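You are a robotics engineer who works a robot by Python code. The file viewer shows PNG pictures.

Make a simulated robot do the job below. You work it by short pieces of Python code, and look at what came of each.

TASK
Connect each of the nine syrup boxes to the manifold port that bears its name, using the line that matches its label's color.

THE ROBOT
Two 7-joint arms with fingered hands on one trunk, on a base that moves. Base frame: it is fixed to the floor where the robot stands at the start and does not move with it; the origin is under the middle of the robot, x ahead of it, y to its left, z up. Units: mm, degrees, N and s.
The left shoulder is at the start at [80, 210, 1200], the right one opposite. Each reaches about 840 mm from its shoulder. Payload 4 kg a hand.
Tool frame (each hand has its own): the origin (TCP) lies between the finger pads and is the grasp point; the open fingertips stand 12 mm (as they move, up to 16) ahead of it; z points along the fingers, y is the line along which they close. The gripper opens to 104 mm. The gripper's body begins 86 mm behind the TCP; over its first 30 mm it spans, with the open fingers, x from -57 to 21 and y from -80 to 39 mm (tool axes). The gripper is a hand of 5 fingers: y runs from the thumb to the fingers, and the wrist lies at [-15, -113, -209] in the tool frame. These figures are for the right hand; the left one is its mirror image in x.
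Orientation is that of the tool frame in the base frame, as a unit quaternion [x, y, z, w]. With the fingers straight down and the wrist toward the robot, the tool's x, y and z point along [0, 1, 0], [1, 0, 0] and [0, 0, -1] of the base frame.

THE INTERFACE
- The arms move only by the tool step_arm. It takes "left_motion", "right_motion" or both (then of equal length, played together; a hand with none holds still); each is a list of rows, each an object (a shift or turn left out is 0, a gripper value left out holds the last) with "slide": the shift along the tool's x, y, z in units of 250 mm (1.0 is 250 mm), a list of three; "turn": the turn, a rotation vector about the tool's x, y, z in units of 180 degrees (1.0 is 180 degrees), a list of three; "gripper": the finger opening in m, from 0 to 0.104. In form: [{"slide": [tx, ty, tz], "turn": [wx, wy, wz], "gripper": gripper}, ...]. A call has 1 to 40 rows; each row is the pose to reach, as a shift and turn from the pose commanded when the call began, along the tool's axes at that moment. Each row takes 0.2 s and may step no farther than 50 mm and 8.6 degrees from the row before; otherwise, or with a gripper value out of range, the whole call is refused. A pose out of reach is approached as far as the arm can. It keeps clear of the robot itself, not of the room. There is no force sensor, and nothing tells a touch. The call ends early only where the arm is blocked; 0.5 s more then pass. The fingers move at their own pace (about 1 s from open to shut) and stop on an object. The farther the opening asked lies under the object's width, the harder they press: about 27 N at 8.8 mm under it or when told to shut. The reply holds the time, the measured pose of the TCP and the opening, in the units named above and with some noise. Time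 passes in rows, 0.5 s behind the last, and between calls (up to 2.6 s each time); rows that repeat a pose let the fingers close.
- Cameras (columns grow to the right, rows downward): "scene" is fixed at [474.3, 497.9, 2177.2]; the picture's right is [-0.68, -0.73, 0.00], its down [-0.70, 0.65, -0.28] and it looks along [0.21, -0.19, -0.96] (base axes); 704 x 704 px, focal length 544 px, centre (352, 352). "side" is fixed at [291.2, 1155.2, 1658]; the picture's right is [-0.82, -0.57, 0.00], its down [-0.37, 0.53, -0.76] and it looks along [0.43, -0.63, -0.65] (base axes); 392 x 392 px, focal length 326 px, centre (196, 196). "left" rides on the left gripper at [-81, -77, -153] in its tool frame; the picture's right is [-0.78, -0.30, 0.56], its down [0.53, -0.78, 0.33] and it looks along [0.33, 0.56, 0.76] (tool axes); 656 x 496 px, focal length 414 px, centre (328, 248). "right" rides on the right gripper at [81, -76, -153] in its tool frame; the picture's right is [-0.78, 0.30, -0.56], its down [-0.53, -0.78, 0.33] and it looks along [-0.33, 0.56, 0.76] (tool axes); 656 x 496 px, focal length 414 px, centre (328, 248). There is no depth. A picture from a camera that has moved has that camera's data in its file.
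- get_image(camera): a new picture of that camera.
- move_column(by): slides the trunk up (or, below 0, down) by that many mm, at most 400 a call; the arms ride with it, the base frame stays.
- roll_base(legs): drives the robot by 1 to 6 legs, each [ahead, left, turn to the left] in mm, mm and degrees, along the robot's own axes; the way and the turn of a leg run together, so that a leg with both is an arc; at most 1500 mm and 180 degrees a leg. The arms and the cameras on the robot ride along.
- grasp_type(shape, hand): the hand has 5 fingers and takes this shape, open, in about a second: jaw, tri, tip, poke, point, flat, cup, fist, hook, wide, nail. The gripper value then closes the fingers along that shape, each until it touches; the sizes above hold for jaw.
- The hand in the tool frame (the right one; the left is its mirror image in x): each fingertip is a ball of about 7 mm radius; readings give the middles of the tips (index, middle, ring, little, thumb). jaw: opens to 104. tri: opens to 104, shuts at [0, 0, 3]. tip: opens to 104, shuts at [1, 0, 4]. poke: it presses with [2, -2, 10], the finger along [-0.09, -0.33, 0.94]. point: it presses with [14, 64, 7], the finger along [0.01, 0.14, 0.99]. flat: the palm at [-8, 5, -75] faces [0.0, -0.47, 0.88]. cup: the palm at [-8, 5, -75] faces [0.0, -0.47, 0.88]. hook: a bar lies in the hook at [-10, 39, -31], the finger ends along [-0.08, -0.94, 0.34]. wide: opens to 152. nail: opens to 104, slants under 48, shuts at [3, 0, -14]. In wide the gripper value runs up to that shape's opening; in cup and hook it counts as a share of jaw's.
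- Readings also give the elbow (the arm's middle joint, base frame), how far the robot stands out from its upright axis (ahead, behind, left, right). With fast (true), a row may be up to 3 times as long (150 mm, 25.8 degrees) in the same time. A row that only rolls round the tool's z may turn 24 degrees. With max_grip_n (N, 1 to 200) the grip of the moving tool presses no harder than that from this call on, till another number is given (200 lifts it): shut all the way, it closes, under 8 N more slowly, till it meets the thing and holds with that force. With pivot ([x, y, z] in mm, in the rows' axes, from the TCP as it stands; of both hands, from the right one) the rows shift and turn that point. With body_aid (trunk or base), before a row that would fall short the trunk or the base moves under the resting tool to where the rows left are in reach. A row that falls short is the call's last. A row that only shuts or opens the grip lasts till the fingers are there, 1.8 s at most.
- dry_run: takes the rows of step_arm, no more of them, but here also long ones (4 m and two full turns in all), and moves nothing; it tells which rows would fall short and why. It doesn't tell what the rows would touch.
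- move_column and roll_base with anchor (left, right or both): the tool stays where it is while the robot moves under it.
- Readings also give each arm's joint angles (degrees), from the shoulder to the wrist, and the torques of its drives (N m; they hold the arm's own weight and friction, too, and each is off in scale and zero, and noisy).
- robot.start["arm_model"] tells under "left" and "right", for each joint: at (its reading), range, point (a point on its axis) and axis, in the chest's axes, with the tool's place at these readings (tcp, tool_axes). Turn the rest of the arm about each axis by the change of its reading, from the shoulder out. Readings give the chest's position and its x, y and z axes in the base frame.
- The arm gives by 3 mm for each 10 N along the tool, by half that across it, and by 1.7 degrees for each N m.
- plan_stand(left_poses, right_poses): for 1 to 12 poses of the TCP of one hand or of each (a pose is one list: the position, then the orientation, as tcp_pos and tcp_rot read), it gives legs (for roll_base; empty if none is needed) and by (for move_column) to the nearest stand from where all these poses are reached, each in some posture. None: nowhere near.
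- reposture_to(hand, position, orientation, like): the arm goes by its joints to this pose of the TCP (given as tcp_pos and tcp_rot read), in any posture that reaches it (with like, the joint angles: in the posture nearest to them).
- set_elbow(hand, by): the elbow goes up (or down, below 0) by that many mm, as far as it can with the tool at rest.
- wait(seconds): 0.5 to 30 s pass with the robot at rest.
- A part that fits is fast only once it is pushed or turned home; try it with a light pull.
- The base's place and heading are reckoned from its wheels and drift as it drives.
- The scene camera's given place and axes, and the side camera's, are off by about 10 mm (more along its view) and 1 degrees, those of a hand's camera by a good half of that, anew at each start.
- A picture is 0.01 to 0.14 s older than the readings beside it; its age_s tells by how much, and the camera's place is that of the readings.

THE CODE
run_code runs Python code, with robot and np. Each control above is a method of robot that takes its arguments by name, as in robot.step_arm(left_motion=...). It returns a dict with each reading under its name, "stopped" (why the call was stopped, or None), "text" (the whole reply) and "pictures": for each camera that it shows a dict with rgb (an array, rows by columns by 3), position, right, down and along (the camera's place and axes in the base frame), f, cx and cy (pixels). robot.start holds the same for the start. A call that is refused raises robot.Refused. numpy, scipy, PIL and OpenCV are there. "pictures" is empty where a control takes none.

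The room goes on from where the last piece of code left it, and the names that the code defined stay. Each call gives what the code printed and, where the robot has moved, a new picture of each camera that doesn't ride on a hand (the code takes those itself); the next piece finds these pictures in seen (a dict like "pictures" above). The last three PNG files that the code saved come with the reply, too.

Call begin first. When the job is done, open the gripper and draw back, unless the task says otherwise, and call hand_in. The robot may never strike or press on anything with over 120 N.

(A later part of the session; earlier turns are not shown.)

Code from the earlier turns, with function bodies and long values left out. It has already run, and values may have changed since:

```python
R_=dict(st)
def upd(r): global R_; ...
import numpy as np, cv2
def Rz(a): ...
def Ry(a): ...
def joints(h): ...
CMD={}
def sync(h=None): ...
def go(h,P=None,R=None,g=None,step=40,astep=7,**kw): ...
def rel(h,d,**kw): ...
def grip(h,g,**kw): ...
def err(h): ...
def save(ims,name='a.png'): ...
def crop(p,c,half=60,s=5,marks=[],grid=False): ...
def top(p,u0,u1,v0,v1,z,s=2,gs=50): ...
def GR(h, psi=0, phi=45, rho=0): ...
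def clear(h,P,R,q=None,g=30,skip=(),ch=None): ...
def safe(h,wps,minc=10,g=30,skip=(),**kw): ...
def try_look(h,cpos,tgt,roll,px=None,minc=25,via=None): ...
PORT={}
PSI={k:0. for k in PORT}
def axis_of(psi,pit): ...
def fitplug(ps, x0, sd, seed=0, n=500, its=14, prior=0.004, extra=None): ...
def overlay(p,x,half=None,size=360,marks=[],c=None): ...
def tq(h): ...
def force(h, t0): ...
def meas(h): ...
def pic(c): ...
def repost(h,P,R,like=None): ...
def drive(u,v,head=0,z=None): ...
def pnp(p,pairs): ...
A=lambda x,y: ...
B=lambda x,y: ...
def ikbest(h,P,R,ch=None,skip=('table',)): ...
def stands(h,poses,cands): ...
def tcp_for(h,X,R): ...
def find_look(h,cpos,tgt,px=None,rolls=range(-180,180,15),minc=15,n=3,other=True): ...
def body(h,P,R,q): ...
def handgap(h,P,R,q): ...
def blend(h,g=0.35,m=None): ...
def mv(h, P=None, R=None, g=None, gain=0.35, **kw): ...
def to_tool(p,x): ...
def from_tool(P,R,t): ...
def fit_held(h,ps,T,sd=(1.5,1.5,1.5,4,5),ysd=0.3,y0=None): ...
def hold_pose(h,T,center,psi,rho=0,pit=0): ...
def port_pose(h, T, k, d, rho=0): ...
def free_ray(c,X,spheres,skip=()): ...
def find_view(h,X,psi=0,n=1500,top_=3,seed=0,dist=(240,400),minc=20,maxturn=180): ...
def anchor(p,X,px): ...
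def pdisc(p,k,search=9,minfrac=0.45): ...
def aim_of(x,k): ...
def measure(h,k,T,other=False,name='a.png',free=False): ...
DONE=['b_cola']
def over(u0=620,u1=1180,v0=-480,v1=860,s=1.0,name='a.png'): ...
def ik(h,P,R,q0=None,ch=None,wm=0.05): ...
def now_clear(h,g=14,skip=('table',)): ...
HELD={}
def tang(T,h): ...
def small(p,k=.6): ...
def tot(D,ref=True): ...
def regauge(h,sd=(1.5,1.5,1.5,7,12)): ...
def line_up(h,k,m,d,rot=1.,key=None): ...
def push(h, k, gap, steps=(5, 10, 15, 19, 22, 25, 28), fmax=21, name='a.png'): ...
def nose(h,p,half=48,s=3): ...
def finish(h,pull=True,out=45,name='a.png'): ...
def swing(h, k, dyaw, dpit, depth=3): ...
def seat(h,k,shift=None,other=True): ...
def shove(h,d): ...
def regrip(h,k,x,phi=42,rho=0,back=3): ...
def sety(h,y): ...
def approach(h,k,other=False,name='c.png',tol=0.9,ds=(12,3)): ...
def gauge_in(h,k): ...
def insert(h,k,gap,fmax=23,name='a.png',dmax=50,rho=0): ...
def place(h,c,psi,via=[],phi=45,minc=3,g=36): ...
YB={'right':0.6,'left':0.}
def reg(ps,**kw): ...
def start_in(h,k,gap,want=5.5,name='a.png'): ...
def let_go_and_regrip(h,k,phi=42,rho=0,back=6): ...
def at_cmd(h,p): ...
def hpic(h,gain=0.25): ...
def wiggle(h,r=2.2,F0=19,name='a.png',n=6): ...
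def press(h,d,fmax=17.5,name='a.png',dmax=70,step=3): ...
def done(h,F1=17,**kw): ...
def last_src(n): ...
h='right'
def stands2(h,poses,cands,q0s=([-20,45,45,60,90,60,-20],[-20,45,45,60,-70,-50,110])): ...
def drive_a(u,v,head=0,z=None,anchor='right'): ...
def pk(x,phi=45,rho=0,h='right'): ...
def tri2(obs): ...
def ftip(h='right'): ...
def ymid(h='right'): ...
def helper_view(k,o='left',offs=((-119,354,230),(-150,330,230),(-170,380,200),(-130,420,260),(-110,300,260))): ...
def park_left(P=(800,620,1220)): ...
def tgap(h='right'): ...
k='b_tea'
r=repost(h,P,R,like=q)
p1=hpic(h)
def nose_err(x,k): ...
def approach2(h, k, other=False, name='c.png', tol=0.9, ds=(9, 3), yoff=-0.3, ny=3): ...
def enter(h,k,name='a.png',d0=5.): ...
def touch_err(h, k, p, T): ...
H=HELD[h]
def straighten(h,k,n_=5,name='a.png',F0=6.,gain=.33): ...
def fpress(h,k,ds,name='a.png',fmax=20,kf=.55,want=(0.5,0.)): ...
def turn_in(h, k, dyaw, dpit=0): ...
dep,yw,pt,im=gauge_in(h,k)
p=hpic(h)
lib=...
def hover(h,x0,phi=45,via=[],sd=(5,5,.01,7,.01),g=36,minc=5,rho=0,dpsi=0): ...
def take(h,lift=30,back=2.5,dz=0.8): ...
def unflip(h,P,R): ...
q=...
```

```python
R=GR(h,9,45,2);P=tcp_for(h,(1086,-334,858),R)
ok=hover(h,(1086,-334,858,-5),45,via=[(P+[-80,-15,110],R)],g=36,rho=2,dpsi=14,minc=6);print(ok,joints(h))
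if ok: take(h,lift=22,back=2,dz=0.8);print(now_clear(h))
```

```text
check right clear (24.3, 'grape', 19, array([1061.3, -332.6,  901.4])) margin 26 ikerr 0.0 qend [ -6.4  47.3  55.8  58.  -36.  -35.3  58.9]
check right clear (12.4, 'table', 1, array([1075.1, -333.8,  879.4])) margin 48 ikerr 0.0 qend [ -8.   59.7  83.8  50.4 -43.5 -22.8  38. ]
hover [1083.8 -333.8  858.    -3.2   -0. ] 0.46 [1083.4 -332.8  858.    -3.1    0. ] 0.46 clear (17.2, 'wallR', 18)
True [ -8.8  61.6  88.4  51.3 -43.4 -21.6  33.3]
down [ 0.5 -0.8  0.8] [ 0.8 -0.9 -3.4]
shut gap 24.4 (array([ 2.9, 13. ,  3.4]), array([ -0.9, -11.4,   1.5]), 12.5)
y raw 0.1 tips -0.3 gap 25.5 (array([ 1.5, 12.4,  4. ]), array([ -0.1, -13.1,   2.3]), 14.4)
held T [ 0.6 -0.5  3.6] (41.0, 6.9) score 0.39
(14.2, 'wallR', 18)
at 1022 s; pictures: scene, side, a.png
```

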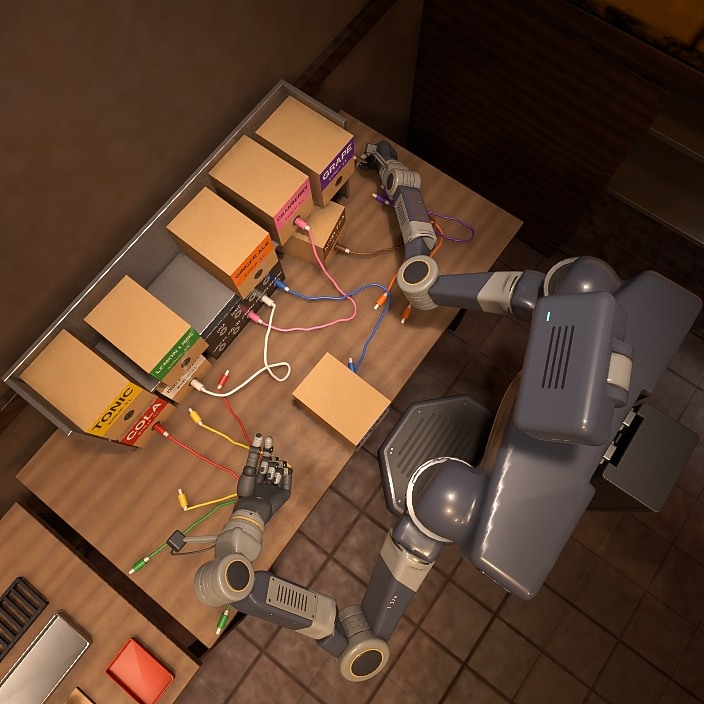

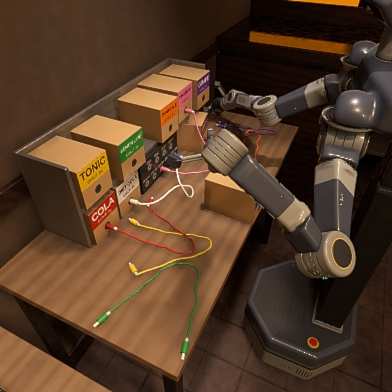

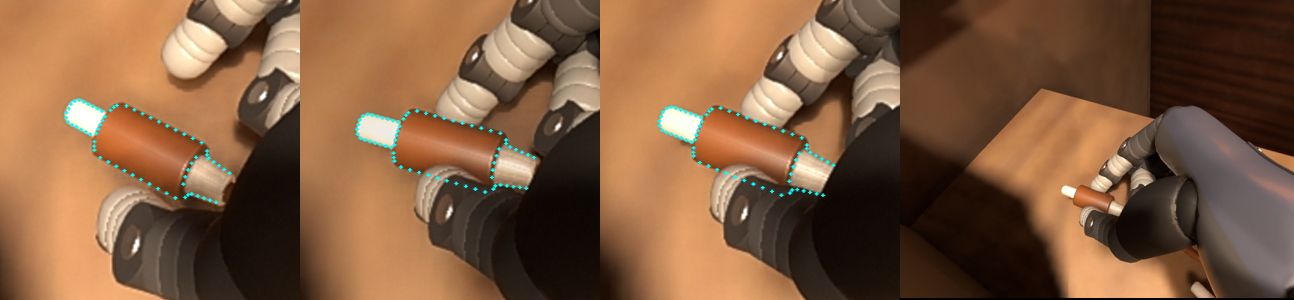

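```python
W=[(np.array([1040,-340,940.]),GR(h,12,45,6)),(np.array([940,-300,1060.]),GR(h,20,47,4)),(np.array([880,-190,1170.]),GR(h,30,50))]
safe(h,W,g=14,step=22,astep=5,minc=8);blend(h,.5)
im,p=regauge(h);ps=pic('scene');sd=pic('side');print(tgap(),joints(h))
save([im,crop(sd,(230,125),45,6)],'a.png');save([top(ps,620,1260,-520,300,858,s=1.3)],'b.png')
```

```text
check right clear (35.2, 'wallR', 18, array([1059.6, -337.1,  911. ])) margin 12 ikerr 0.0 qend [ -14.8   49.2   38.5  123.9  -16.1 -102.6   36. ]
gauge T [ 0.4 -0.6  3.1] (28.3, 4.1) score 0.4 w 14.3 x [ 883.1 -187.7 1170.    25.5   21.6]
25.5 [-37.6  78.6  67.5 124.  -39.  -87.    4.9]
at 1028 s; pictures: scene, side, a.png, b.png
```

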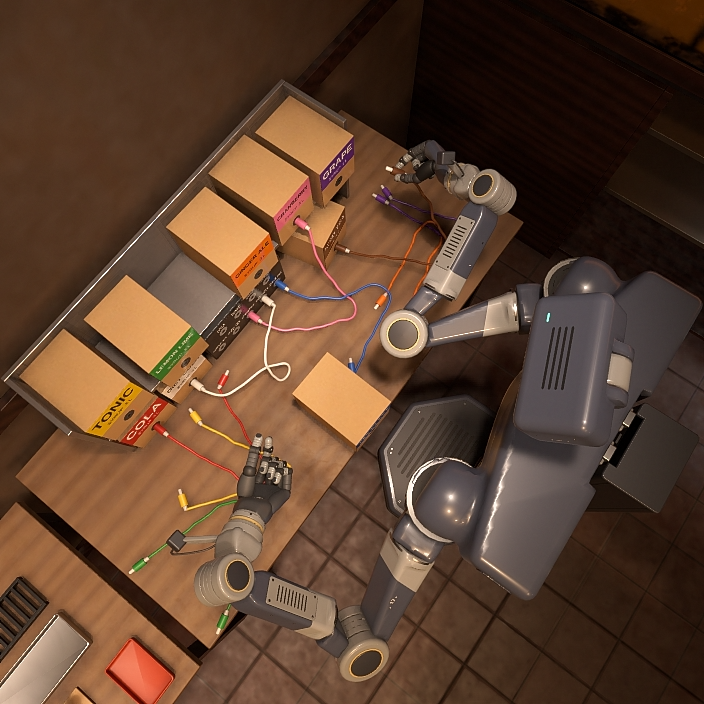

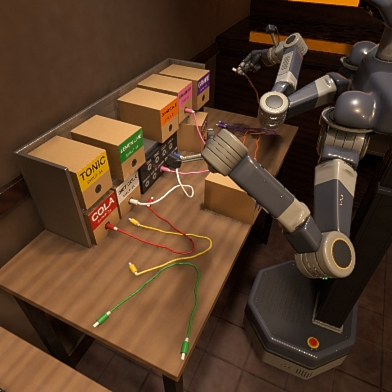

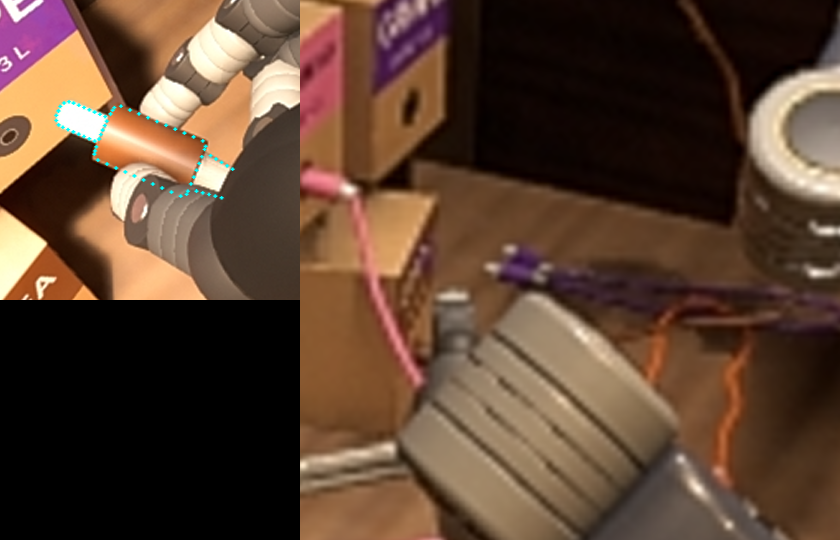

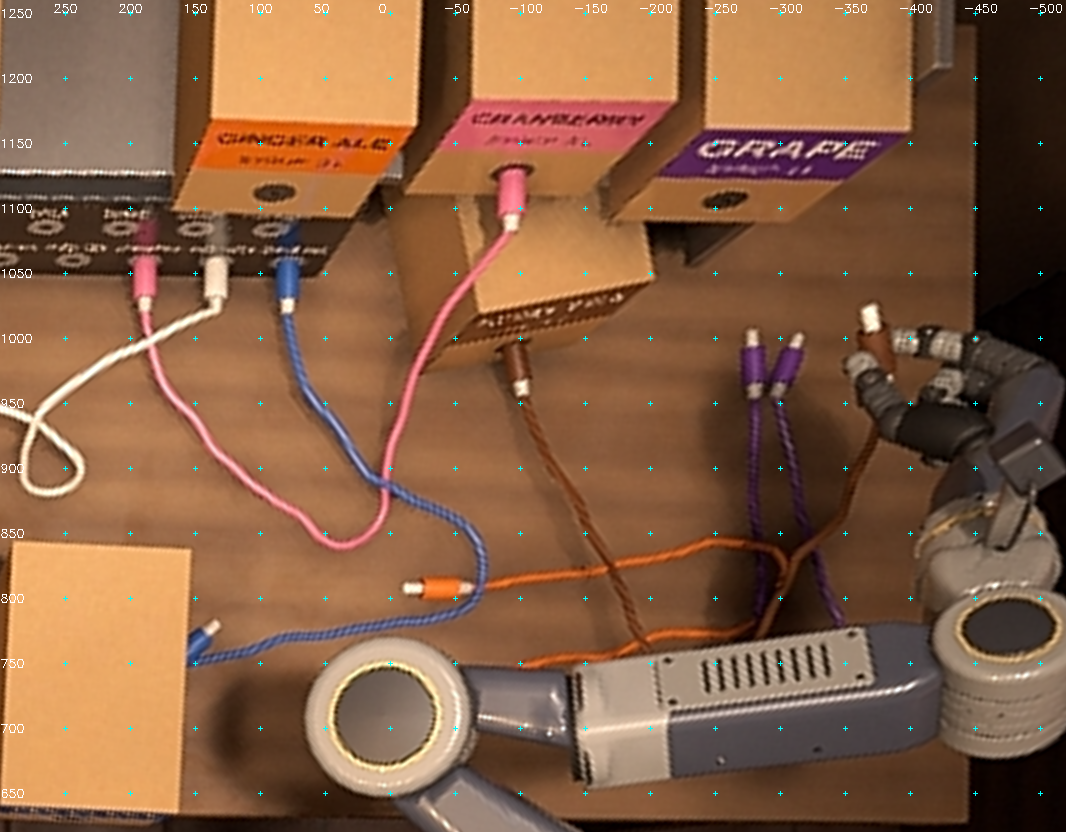

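```python
drive_a(368,400,0,1335)
print(tgap())
W=[(np.array([870,-60,1150.]),GR(h,35,52)),(np.array([885,80,1080.]),GR(h,35,52)),(np.array([920,190,1010.]),GR(h,25,50,5))]
safe(h,W,g=14,step=20,astep=5,minc=12);blend(h,.6)
im,p=regauge(h);ps=pic('scene');sd=pic('side');print(tgap(),joints(h));print(reg([p],search=20))
save([im,small(p,.7),crop(sd,(200,160),45,4)],'a.png');save([top(ps,620,1160,-350,480,858,s=1.3)],'b.png')
```

```text
None
None
chest [ 369.4  404.4 1337. ] 0.3 hand [ 881.6 -184.7 1172.8] [ 19.5  71.8  76.2  80.2 -11.3 -87.4 -13.5]
25.7
check right clear (47.0, 'sour', 12, array([ 920.,  190., 1010.])) margin 21 ikerr 0.0 qend [-76.7  29.8  96.5 104.1 -20.1 -44.1  55.6]
gauge T [ 0.9 -0.6  2.6] (21.6, 2.8) score 0.41 w 14.3 x [ 921.6  192.4 1008.7   19.1   27.9]
27.1 [-60.6  69.3 119.2 104.7  -1.4 -35.9  -9.6]
register [-1.  -4.7 -0.3  1. ] n 7 res med 0.3 max 0.5 []
[-1.  -4.7 -0.3  1. ]
at 1042 s; pictures: scene, side, a.png, b.png
```

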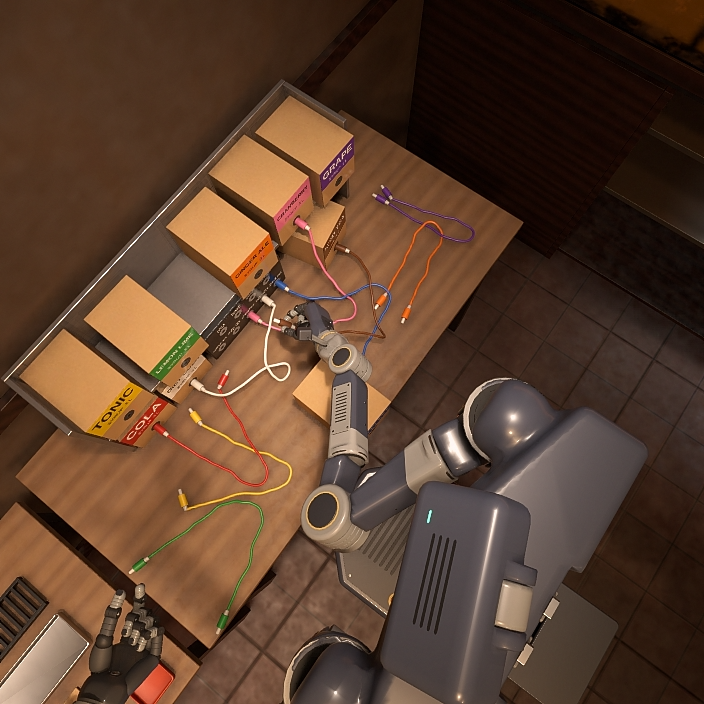

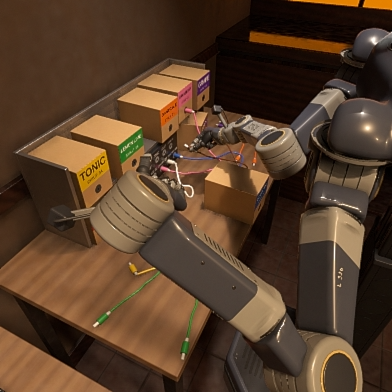

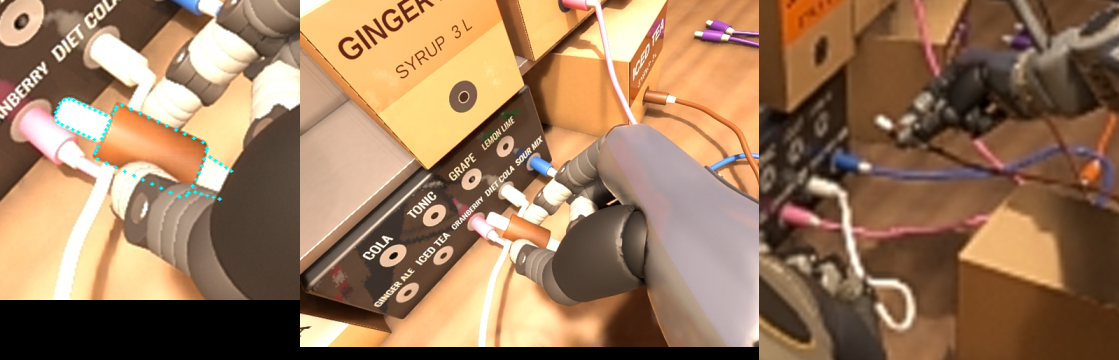

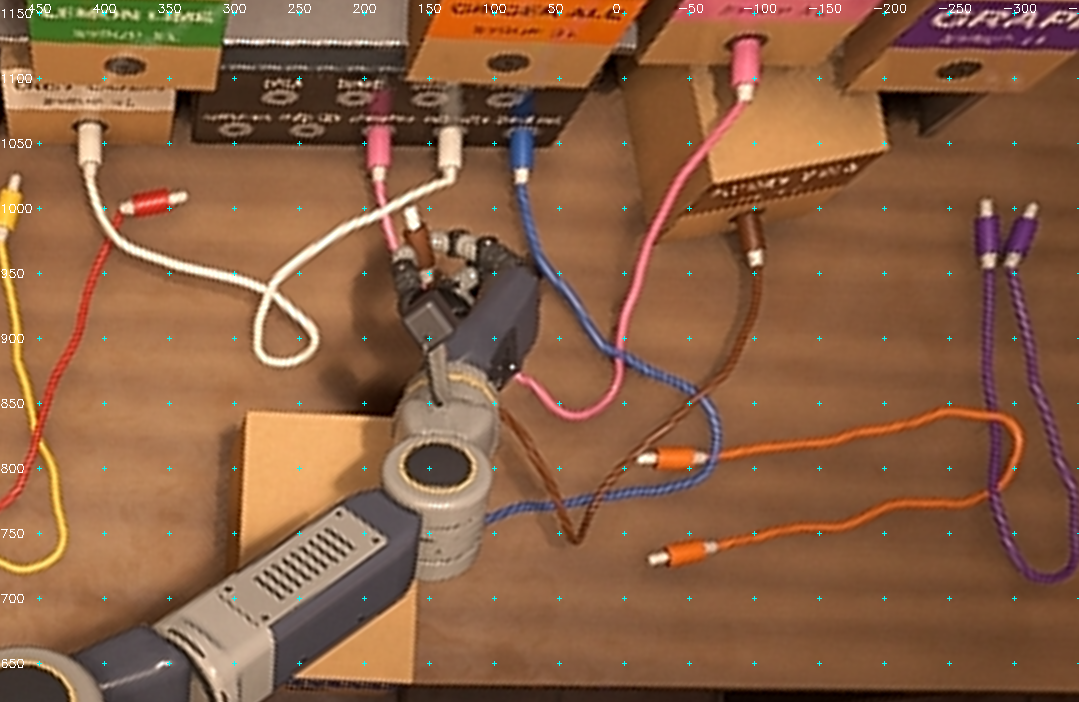

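```python
k='m_tea';n=axis_of(PSI[k],0)
upd(robot.set_elbow(hand=h,by=-100));sync(h);print(joints(h))
R=GR(h,2,42,12);P=np.array([992,245,884.])
safe(h,[(np.array([975,238,935.]),GR(h,12,45,10)),(P,R)],g=14,step=12,astep=4,minc=10);blend(h,.6)
im,p=regauge(h);print(tgap(),joints(h),now_clear(h))
oth=helper_view(k);sety(h,ymid()-.3);m=measure(h,k,HELD[h]['T'],other=oth,name='c.png');save([small(p,.8)],'a.png')
```

```text
[-70.6  49.2 107.1 104.7 -13.6 -38.8  26.7]
check right clear (15.3, 'table', 1, array([992., 245., 884.])) margin 34 ikerr 0.1 qend [-54.5  49.4  89.9  58.  -92.2 -35.2 122.6]
gauge T [ 0.5 -0.6  2.1] (32.9, -4.3) score 0.4 w 14.8 x [993.6 247.3 883.3   4.4   9.7]
25.4 [-38.4  79.6 146.   59.7 -39.2  18.7  11.6] (16.8, 'sour', 16)
check left clear (97.6, 'lemon', 0, array([ 921.3,  421.2, 1058.1])) margin 18 ikerr 0.0 qend [ 43.7  42.6 -71.4  84.2  79.8 -57.2 142.3]
own: shift [-0.  -1.2  0.2] tip-port [-27.9   2.7   2.4] yaw 7.2 pitch 9.2 score 0.39 T [ 0.1 -0.5  2.9] frac 1.00
two: shift [-4.  -0.4 -1.4] tip-port [-27.9   2.8   2.5] yaw 7.3 pitch 9.1 score 0.36 T [ 0.1 -0.5  2.9]
at 1053 s; pictures: scene, side, c.png, a.png
```

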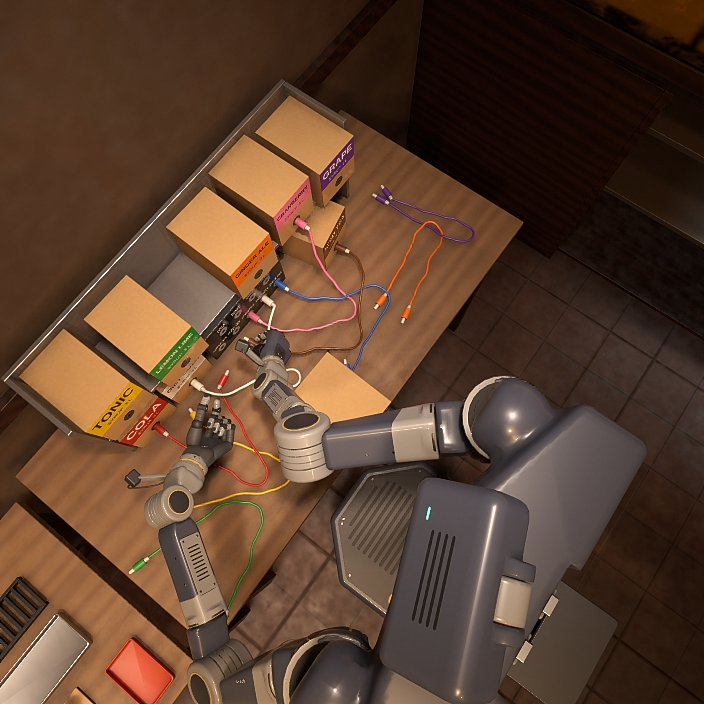

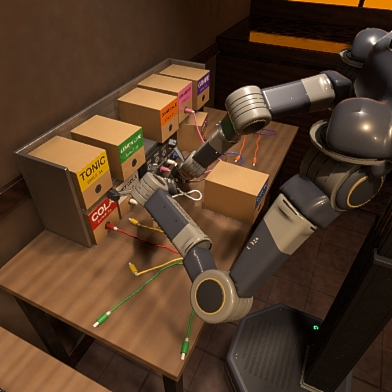

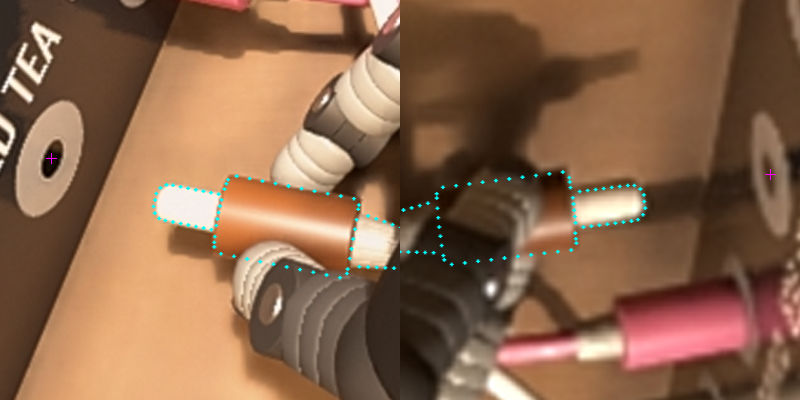

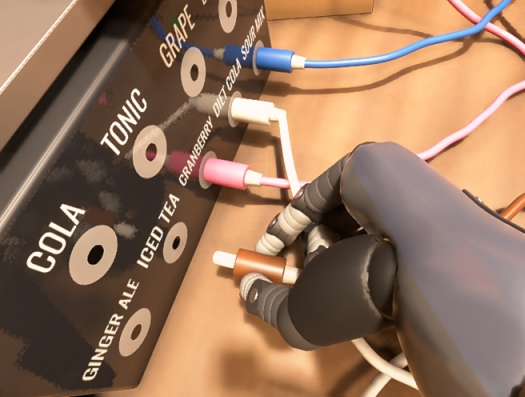

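```python
lib='''
def turn_free(h,c,psi,dyaw,dpit):
    Q=Rz(psi)@Rz(dyaw)@Ry(-dpit)@Rz(-psi);P,R=CMD[h];c=np.array(c[:3],float)
    safe(h,[(c+Q@(P-c),Q@R)],g=14,step=6,astep=3,minc=6);blend(h,.3)
'''
exec(lib);open('/workdir/runs/start0/lib.py','a').write(lib)
print(Ry(-10)@np.array([1.,0,0]))
turn_free(h,meas(h)[0],PSI[k],-7,-4)
e=approach2(h,k,other=oth,ds=(12,3));print(joints(h))
```

```text
[1.  0.  0.2]
check right clear (15.6, 'table', 1, array([991.8, 246.6, 884. ])) margin 5 ikerr 0.0 qend [-38.5  77.8 141.9  52.4  -9.9  28.  -11.1]
own: shift [-0.1 -1.1  0.2] tip-port [-27.6  -0.6   0.5] yaw 1.4 pitch 5.1 score 0.40 T [-0.  -0.5  3.1] frac 1.00
two: shift [-3.5 -0.2 -1.5] tip-port [-27.6  -0.6   0.7] yaw 1.5 pitch 5.1 score 0.37 T [ 0.  -0.6  2.9]
own: shift [ 0.2 -2.1  0.5] tip-port [-11.4  -0.7  -0.4] yaw 2.3 pitch 4.9 score 0.39 T [-0.  -0.3  3.2] frac 1.00
two: shift [-3.8 -0.3 -1.6] tip-port [-11.3  -0.6  -0.8] yaw 3.0 pitch 5.2 score 0.36 T [-0.2  0.   3.7]
   nose [-11.3  -0.8  -1.2] gap 24.5 (34.8, -8.4)
own: shift [-0.8 -2.8  0.3] tip-port [-4.1 -0.8 -3. ] yaw 2.2 pitch -1.8 score 0.44 T [-0.2 -0.4  3.2] frac 0.99
two: shift [-3.8 -0.3 -1.5] tip-port [-4.3 -0.7 -1.8] yaw 2.1 pitch -1.8 score 0.37 T [ 0.3 -0.8  2.2]
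   nose [-4.3 -0.8 -1.7] gap 24.5 (41.3, -7.0)
own: shift [ 0.1 -2.8  0.6] tip-port [-2.2  0.1 -2.1] yaw 2.4 pitch -3.2 score 0.41 T [-0.3 -0.4  3.3] frac 0.89
two: shift [-3.9 -0.3 -1.6] tip-port [-2.3  0.3 -1. ] yaw 2.4 pitch -2.7 score 0.36 T [ 0.1 -0.7  2.5]
   nose [-2.3  0.1 -0.8] gap 24.5 (42.8, -6.9)
clear (17.7, 'rack', 0)
[-34.8  77.1 142.1  45.8 -10.1  31.5 -13.5]
at 1061 s; pictures: scene, side, c.png
```

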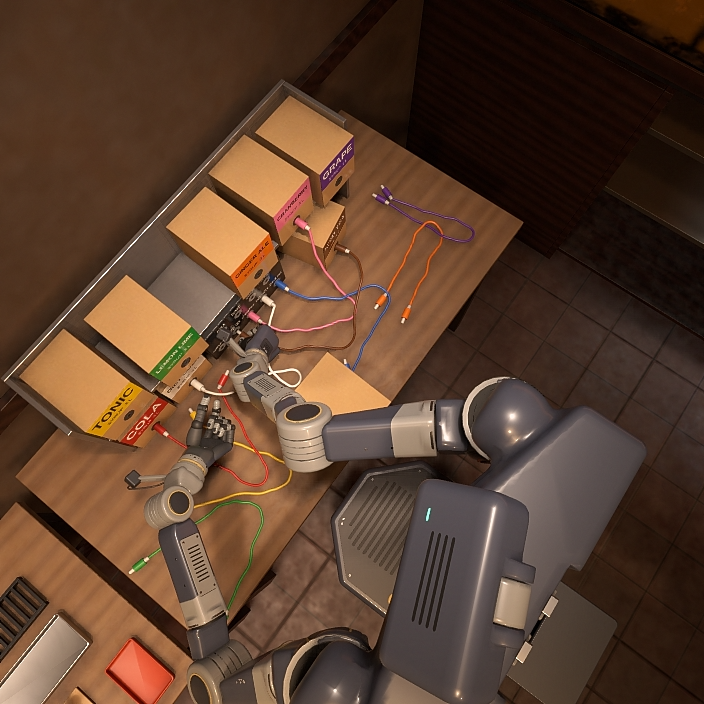

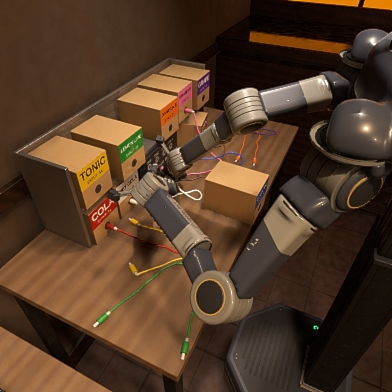

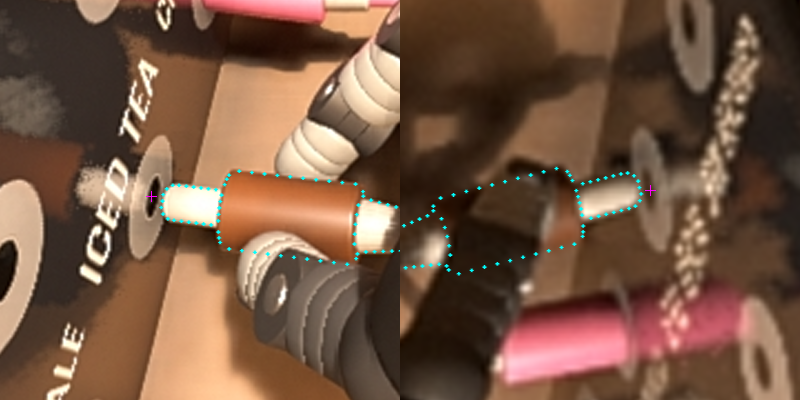

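```python
rel(h,[0,0,.6]);home=insert(h,k,-e[0],fmax=20)
if home: done(h,name='b.png')
print(DONE)
```

```text
cmd 4 adv 4.1 F [ 2.6 -0.8 -2.5]
      depth 1.9 (off 0.6 px) yaw 2.0 pitch -3.9 s 0.35 T [-0.7 -0.4  2.8]
cmd 7 adv 6.6 F [ 1.9  0.9 -1.3]
      depth 3.9 (off 0.6 px) yaw 5.6 pitch -2.9 s 0.32 T [-0.4 -0.3  2.7]
cmd 10 adv 9.1 F [0.5 2.  0.9]
      depth 7.4 (off 0.4 px) yaw 6.0 pitch 6.0 s 0.31 T [-0.8 -0.4  2.3]
cmd 13 adv 10.2 F [5.3 1.1 0.2]
      depth 8.4 (off 0.8 px) yaw 5.7 pitch 5.6 s 0.32 T [-1.  -0.2  1.8]
cmd 16 adv 12.5 F [ 8.7  3.6 -0.5]
      depth 8.6 (off 1.2 px) yaw 5.0 pitch 3.6 s 0.30 T [-1.6 -0.2  1.2]
cmd 19 adv 11.5 F [12.3  2.7 -0.8]
      depth 8.9 (off 0.2 px) yaw 6.0 pitch 2.5 s 0.28 T [-2.2 -0.1  0.8]
cmd 22 adv 14.3 F [16.4  1.7 -0.5]
      depth 9.6 (off 0.2 px) yaw 6.8 pitch 1.8 s 0.27 T [-2.8  0.2 -0.4]
cmd 25 adv 16.3 F [20.6  1.8 -1.9]
      depth 9.9 (off 0.5 px) yaw 6.2 pitch 1.3 s 0.26 T [-4.   0.2 -2.3]
NOT home bias [0.  5.4 3.6]
cmd 24.3 adv 17.2 F [19.2  1.6 -2.8]
      depth 9.6 (off 0.7 px) yaw 5.8 pitch 1.3 s 0.27 T [-4.1  0.2 -2.8]
cmd 24.3 adv 17.1 F [17.9  0.1 -1.8]
      depth 9.6 (off 0.4 px) yaw 6.1 pitch 1.3 s 0.26 T [-4.1  0.  -2.8]
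cmd 24.6 adv 15.8 F [13.9  0.6  2.7]
      depth 9.9 (off 1.3 px) yaw 5.6 pitch 1.5 s 0.26 T [-4.   0.  -2.7]
cmd 26.1 adv 16.2 F [19.   1.2  2.3]
      depth 9.9 (off 1.2 px) yaw 6.1 pitch 1.0 s 0.26 T [-4.   0.1 -3.2]
cmd 26.1 adv 16.1 F [18.1  2.8  0.6]
      depth 10.1 (off 0.4 px) yaw 6.5 pitch 0.8 s 0.25 T [-4.1  0.2 -3.7]
cmd 26.4 adv 18.4 F [16.5  4.4 -2.7]
      depth 10.1 (off 0.9 px) yaw 7.4 pitch 1.1 s 0.24 T [-4.2  0.3 -4.2]
NOT home
['b_cola', 'm_cran', 'b_cran', 'b_diet', 'm_diet', 'm_sour', 'b_tea']
at 1073 s; pictures: scene, side, a.png, w.png
```

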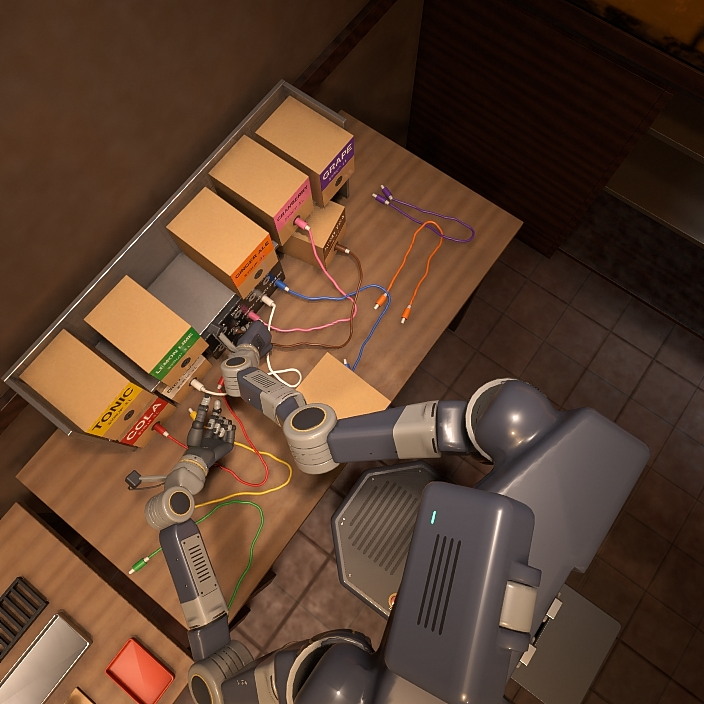

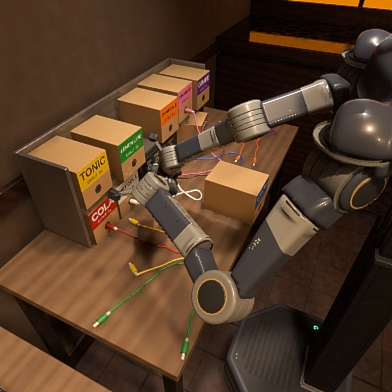

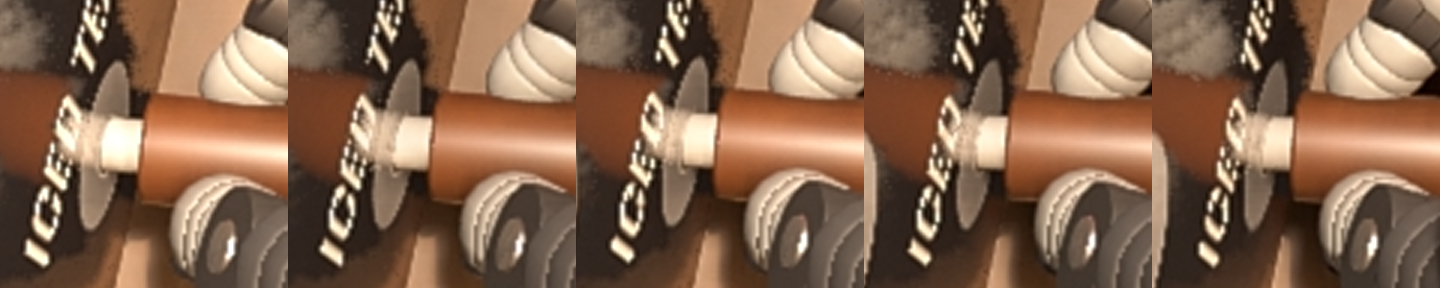

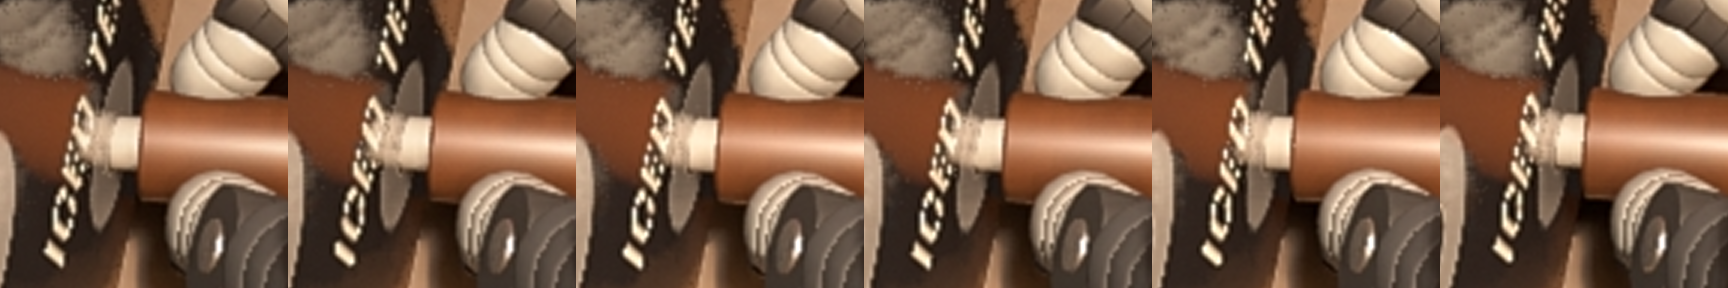

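```python
H=HELD[h];H['bias']=H['bias']*.4;H['P0']=H['Pb']+H['bias'];F=shove(h,H['d']-5)
d0=let_go_and_regrip(h,k,phi=42,rho=12,back=4);print(d0,tgap(),ftip(),joints(h))
H=HELD[h];H['T']=(np.array([H['T'][0][0],ymid()-.3,H['T'][0][2]]),H['T'][1]);F=shove(h,d0);dep,yw,pt,im=gauge_in(h,k);save([im],'a.png')
```

```text
cmd 21.4 adv 15.9 F [ 9.6  1.4 -1.5]
cmd 17.475821527408222 adv 15.6 F [ 3.   2.8 -0.1]
free (array([ 9.9, -0.1,  0.3]), np.float64(2.822253127254642), np.float64(0.9739034103255585)) 0.36
clear (10.0, 'rack', 0)
w 5.2 [1.7, 12.4, 5.5] [-0.1, -11.1, 3.3] F [-1.2  0.7  0.9]
9.852951346130123 23.5 (array([ 1.7, 12.4,  5.5]), array([ -0.1, -11.1,   3.3]), 5.2) [-40.5  71.1 127.8  48.3  10.8  24.  -21.6]
cmd 9.852951346130123 adv 10.2 F [-1.1  0.8  0.5]
      depth 9.6 (off 1.0 px) yaw 2.8 pitch 2.6 s 0.31 T [4.6 0.4 6. ]
at 1081 s; pictures: scene, side, c.png, a.png
```

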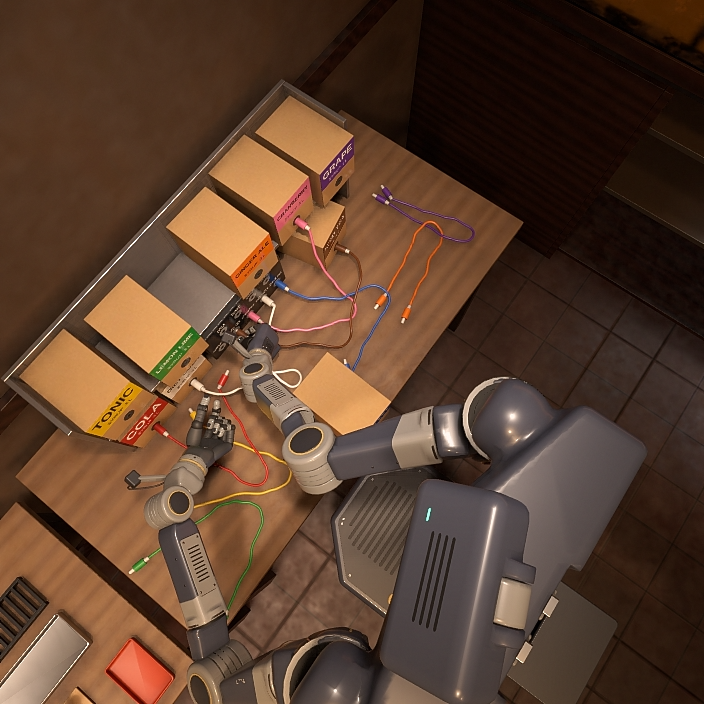

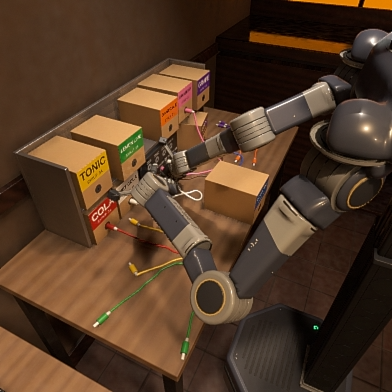

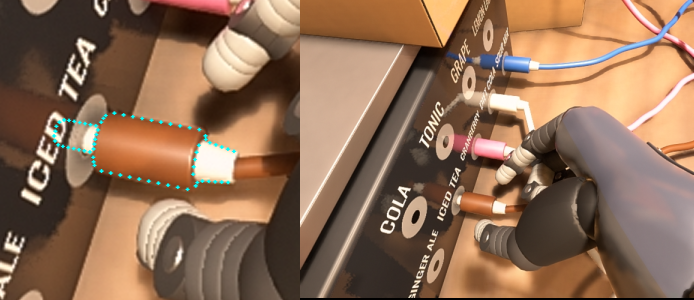

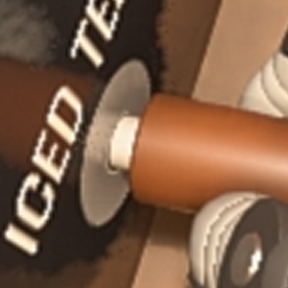

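```python
turn_in(h,k,-4);home=press(h,d0+3,fmax=19);print(tgap())
if home: done(h,name='b.png')
print(DONE)
```

```text
cmd 12.9 adv 10.4 F [4.2 0.2 0.8]
      depth 9.4 (off 0.4 px) yaw -0.6 pitch 2.3 s 0.32 T [4.1 0.4 5.6]
cmd 15.9 adv 11.3 F [10.   0.2 -0.6]
      depth 9.4 (off 0.2 px) yaw 0.4 pitch -0.1 s 0.33 T [3.4 0.4 5. ]
cmd 18.9 adv 12.5 F [13.2  0.8 -1.2]
      depth 10.9 (off 2.2 px) yaw 1.3 pitch 2.7 s 0.31 T [3.3 0.6 4.6]
cmd 21.9 adv 16.5 F [11.9  0.9  0.4]
      depth 15.1 (off 0.2 px) yaw 3.2 pitch 4.2 s 0.28 T [3.5 0.3 4.4]
HOME bias [0.  2.2 2.3]
24.200000000000003
cmd 24.1 adv 17.9 F [14.7  0.1 -1.3]
      depth 15.1 (off 0.1 px) yaw 2.7 pitch 3.3 s 0.28 T [3.2 0.3 4.2]
eased [1.1 1.1 0.3] adv 16.9
pull [-6.3  2.2  3.5] adv 16.4
['b_cola', 'm_cran', 'b_cran', 'b_diet', 'm_diet', 'm_sour', 'b_tea', 'm_tea']
at 1089 s; pictures: scene, side, a.png, b.png
```

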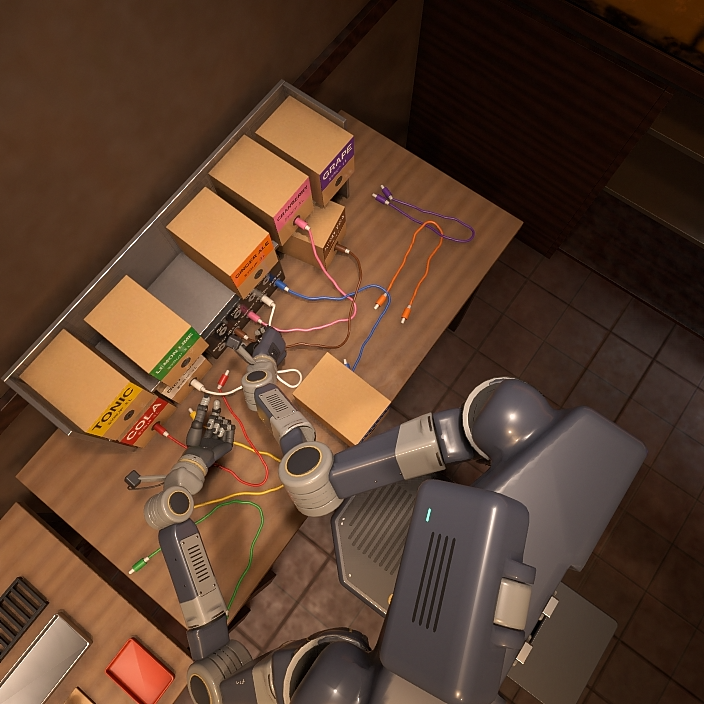

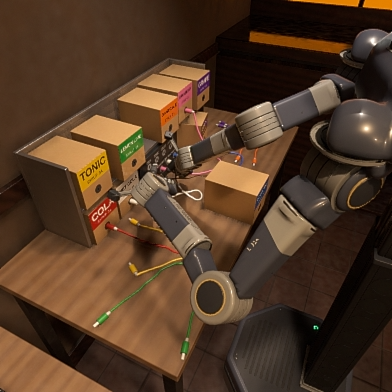

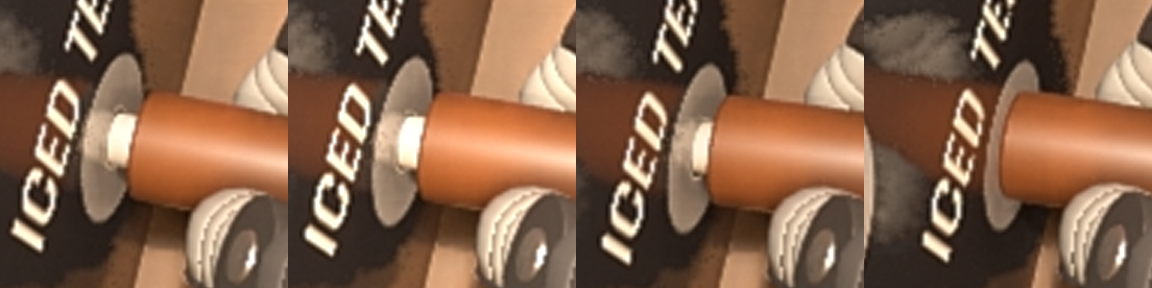

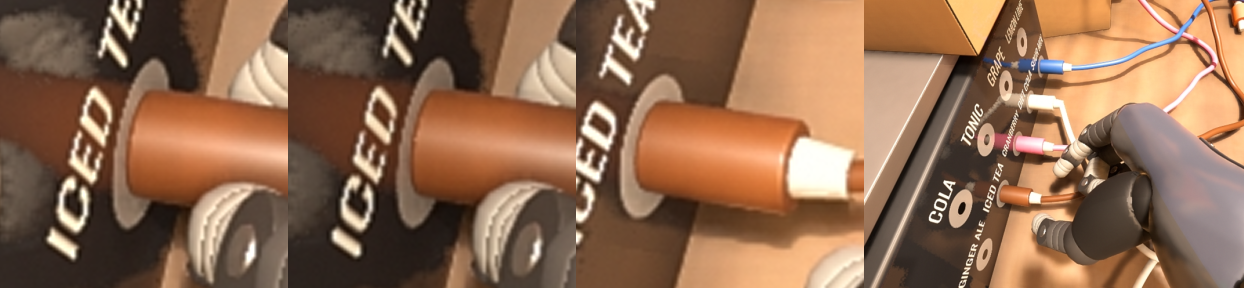

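```python
lib='''
def press(h,d,fmax=19,name='a.png',dmax=70,step=3):
    H=HELD[h];k=H['k'];n=axis_of(PSI[k],0);left=Rz(PSI[k])@np.array([0,1.,0]);ims=[];sg=1 if h=='right' else -1;fb=0;fz=0;home=False;Fp=0;turned=0
    while d<=dmax:
        H['P0']=H['Pb']+H['bias'];F=shove(h,round(d,1));dep,yw,pt,im=gauge_in(h,k);ims.append(im)
        if dep>12.6: home=True;break
        if F[0]>fmax or(F[0]>8 and dep<2.5):break
        if dep>6 and abs(yw-1)>2.8 and abs(turned)<9:
            a=float(np.clip(-(yw-1),-4.5,4.5));turn_in(h,k,a);turned+=a;print('   turned',round(a,1),'clear',now_clear(h));d+=1;continue
        Fn=min(max(F[0],0)+3,16) if dep>5 else max(F[0],0)*.5
        Fp=max(Fp,Fn)
        if dep>3: fb=np.clip(fb+0.25*np.clip(yw-1,-5,5),-2.5,2.5);fz=np.clip(fz+0.15*np.clip(pt-3,-5,5),-2,2)
        H['bias']=left*(sg*0.12*Fp+fb)+np.array([0,0,0.1*Fp+fz])
        d+=step
    save(ims[-5:],name);print('HOME' if home else 'NOT home','bias',H['bias'],'gap %.1f'%tgap(h));return home
'''
exec(lib);open('/workdir/runs/start0/lib.py','a').write(lib)
park_left((790,700,1250))
safe(h,[(CMD[h][0]+[-25,5,70],CMD[h][1]),(np.array([900,170,1080.]),GR(h,20,42,5))],step=20,minc=10);blend(h,.5)
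p2=None
for roll in (-45,-30,-60,0):
    p2=try_look(h,(760,-20,1230),(850,-130,858),roll,minc=30)
    if p2: break
print(joints(h));save([p2['rgb']],'a.png');save([top(p2,660,1030,-380,160,856,s=2.2)],'b.png')
```

```text
check left clear (106.8, 'wallL', 18, array([ 911.7,  450.8, 1076.9])) margin 18 ikerr 0.0 qend [ 85.7  64.7 -57.6  93.4 116.3 -96.9 134.5]
check right clear (48.1, 'sour', 14, array([981.1, 250.2, 952.2])) margin 14 ikerr 0.0 qend [-48.6 106.9 129.3 113.1  -7.5 -23.1 -44.5]
skip (760, -20, 1230) -45 34.1 0 56.5
skip (760, -20, 1230) -30 34.5 0 29.8
skip (760, -20, 1230) -60 35.6 0 82.9
[  -9.1   40.8   71.8  114.2  149.5   99.2 -173.1]
at 1098 s; pictures: scene, side, a.png, b.png
```

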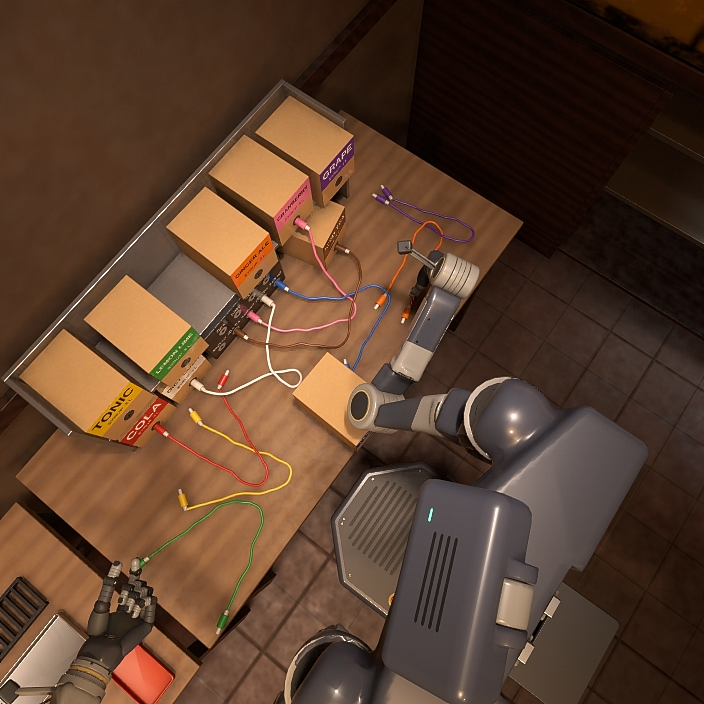

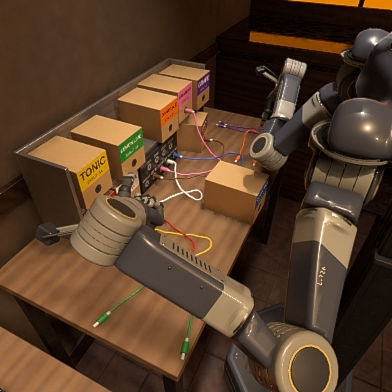

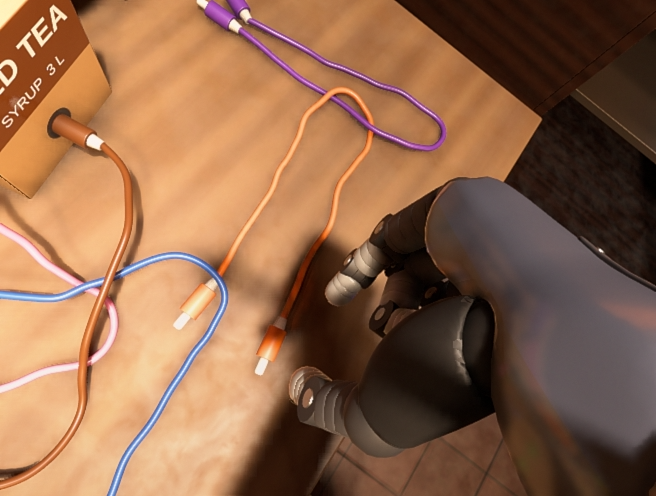

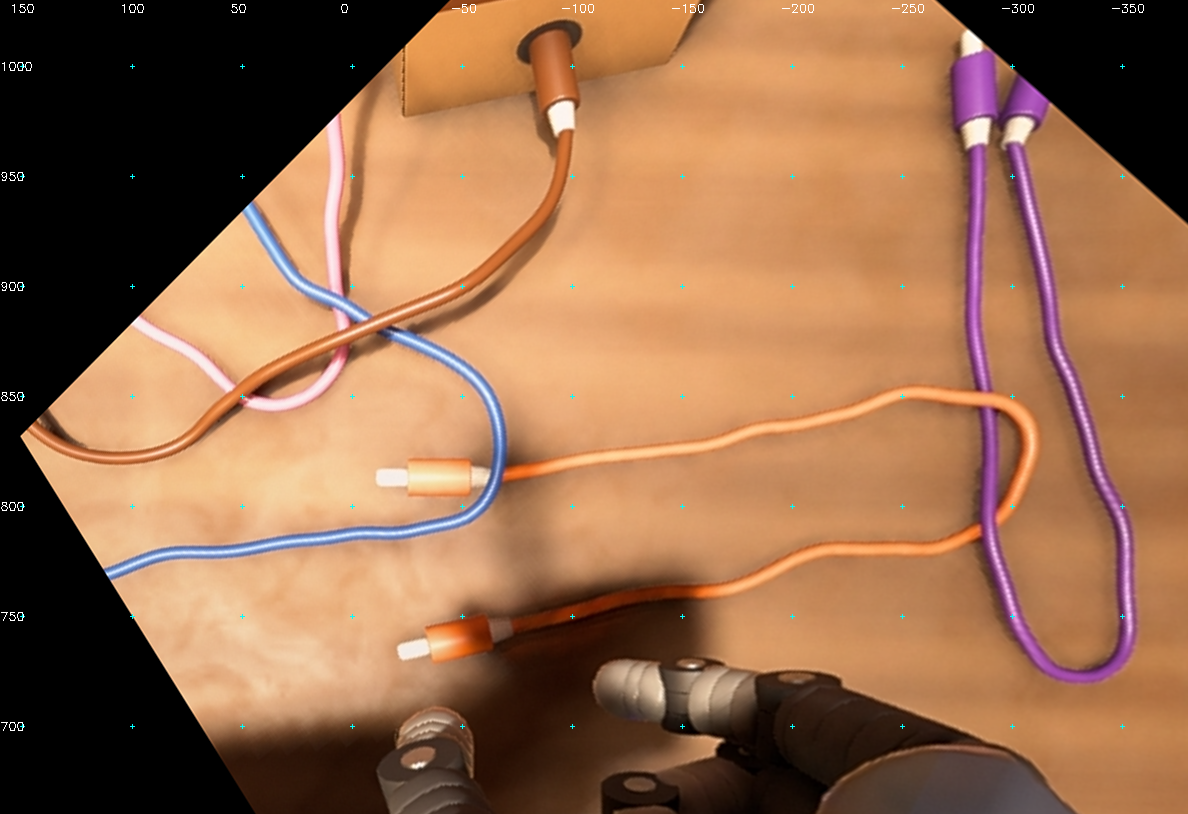

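```python
unflip(h,(800,-40,1170),GR(h,25,45,0))
drive(368,235,0,1290)
safe(h,[(np.array([880,-120,1090.]),GR(h,35,45))],minc=20);blend(h,.6)
p1=hpic(h);print(reg([p1],search=20),joints(h))
safe(h,[(np.array([900,-290,990.]),GR(h,10,35))],minc=20);blend(h,.6)
p=hpic(h);save([small(p1),small(p)],'a.png');save([top(p,860,1050,-380,-220,858,s=3,gs=20)],'b.png');print(joints(h))
```

```text
check right clear (50.4, 'sour', 21, array([ 748.6,  -48.8, 1076.7])) margin 0 ikerr 19.0 qend [ -10.6   51.1   68.4  124.   164.    98.1 -172. ]
Traceback (most recent call last):
  File "code192", line 1, in <module>
    unflip(h,(800,-40,1170),GR(h,25,45,0))
    ~~~~~~^^^^^^^^^^^^^^^^^^^^^^^^^^^^^^^^
RuntimeError: path not clear
at 1098 s; pictures: none, as the robot has not moved
```

```python
print(CMD[h][0]);safe(h,[(CMD[h][0]+[0,-40,110],CMD[h][1])],minc=20);blend(h,.5)
q=joints(h).copy();q[4]-=180;q[5]*=-1;q[6]+=180
r=repost(h,np.array([780,-90,1160.]),GR(h,25,42),like=q);print(r['stopped'],joints(h))
drive(368,235,0,1290)
safe(h,[(np.array([880,-120,1090.]),GR(h,35,45))],minc=20);blend(h,.6)
p1=hpic(h);print(reg([p1],search=20),joints(h))
safe(h,[(np.array([900,-290,990.]),GR(h,10,35))],minc=20);blend(h,.6)
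p=hpic(h);save([small(p1),small(p)],'a.png');save([top(p,860,1050,-380,-220,858,s=3,gs=20)],'b.png');print(joints(h))
```

```text
[ 731.5  -51.8 1045.6]
check right clear (59.9, 'sour', 21, array([ 731.5,  -65.1, 1082.3])) margin 0 ikerr 13.7 qend [  12.5   51.8   45.4  111.1  143.3  115.  -172. ]
Traceback (most recent call last):
  File "code193", line 1, in <module>
    print(CMD[h][0]);safe(h,[(CMD[h][0]+[0,-40,110],CMD[h][1])],minc=20);blend(h,.5)
                     ~~~~^^^^^^^^^^^^^^^^^^^^^^^^^^^^^^^^^^^^^^^^^^^^^^^
RuntimeError: path not clear
at 1098 s; pictures: none, as the robot has not moved
```

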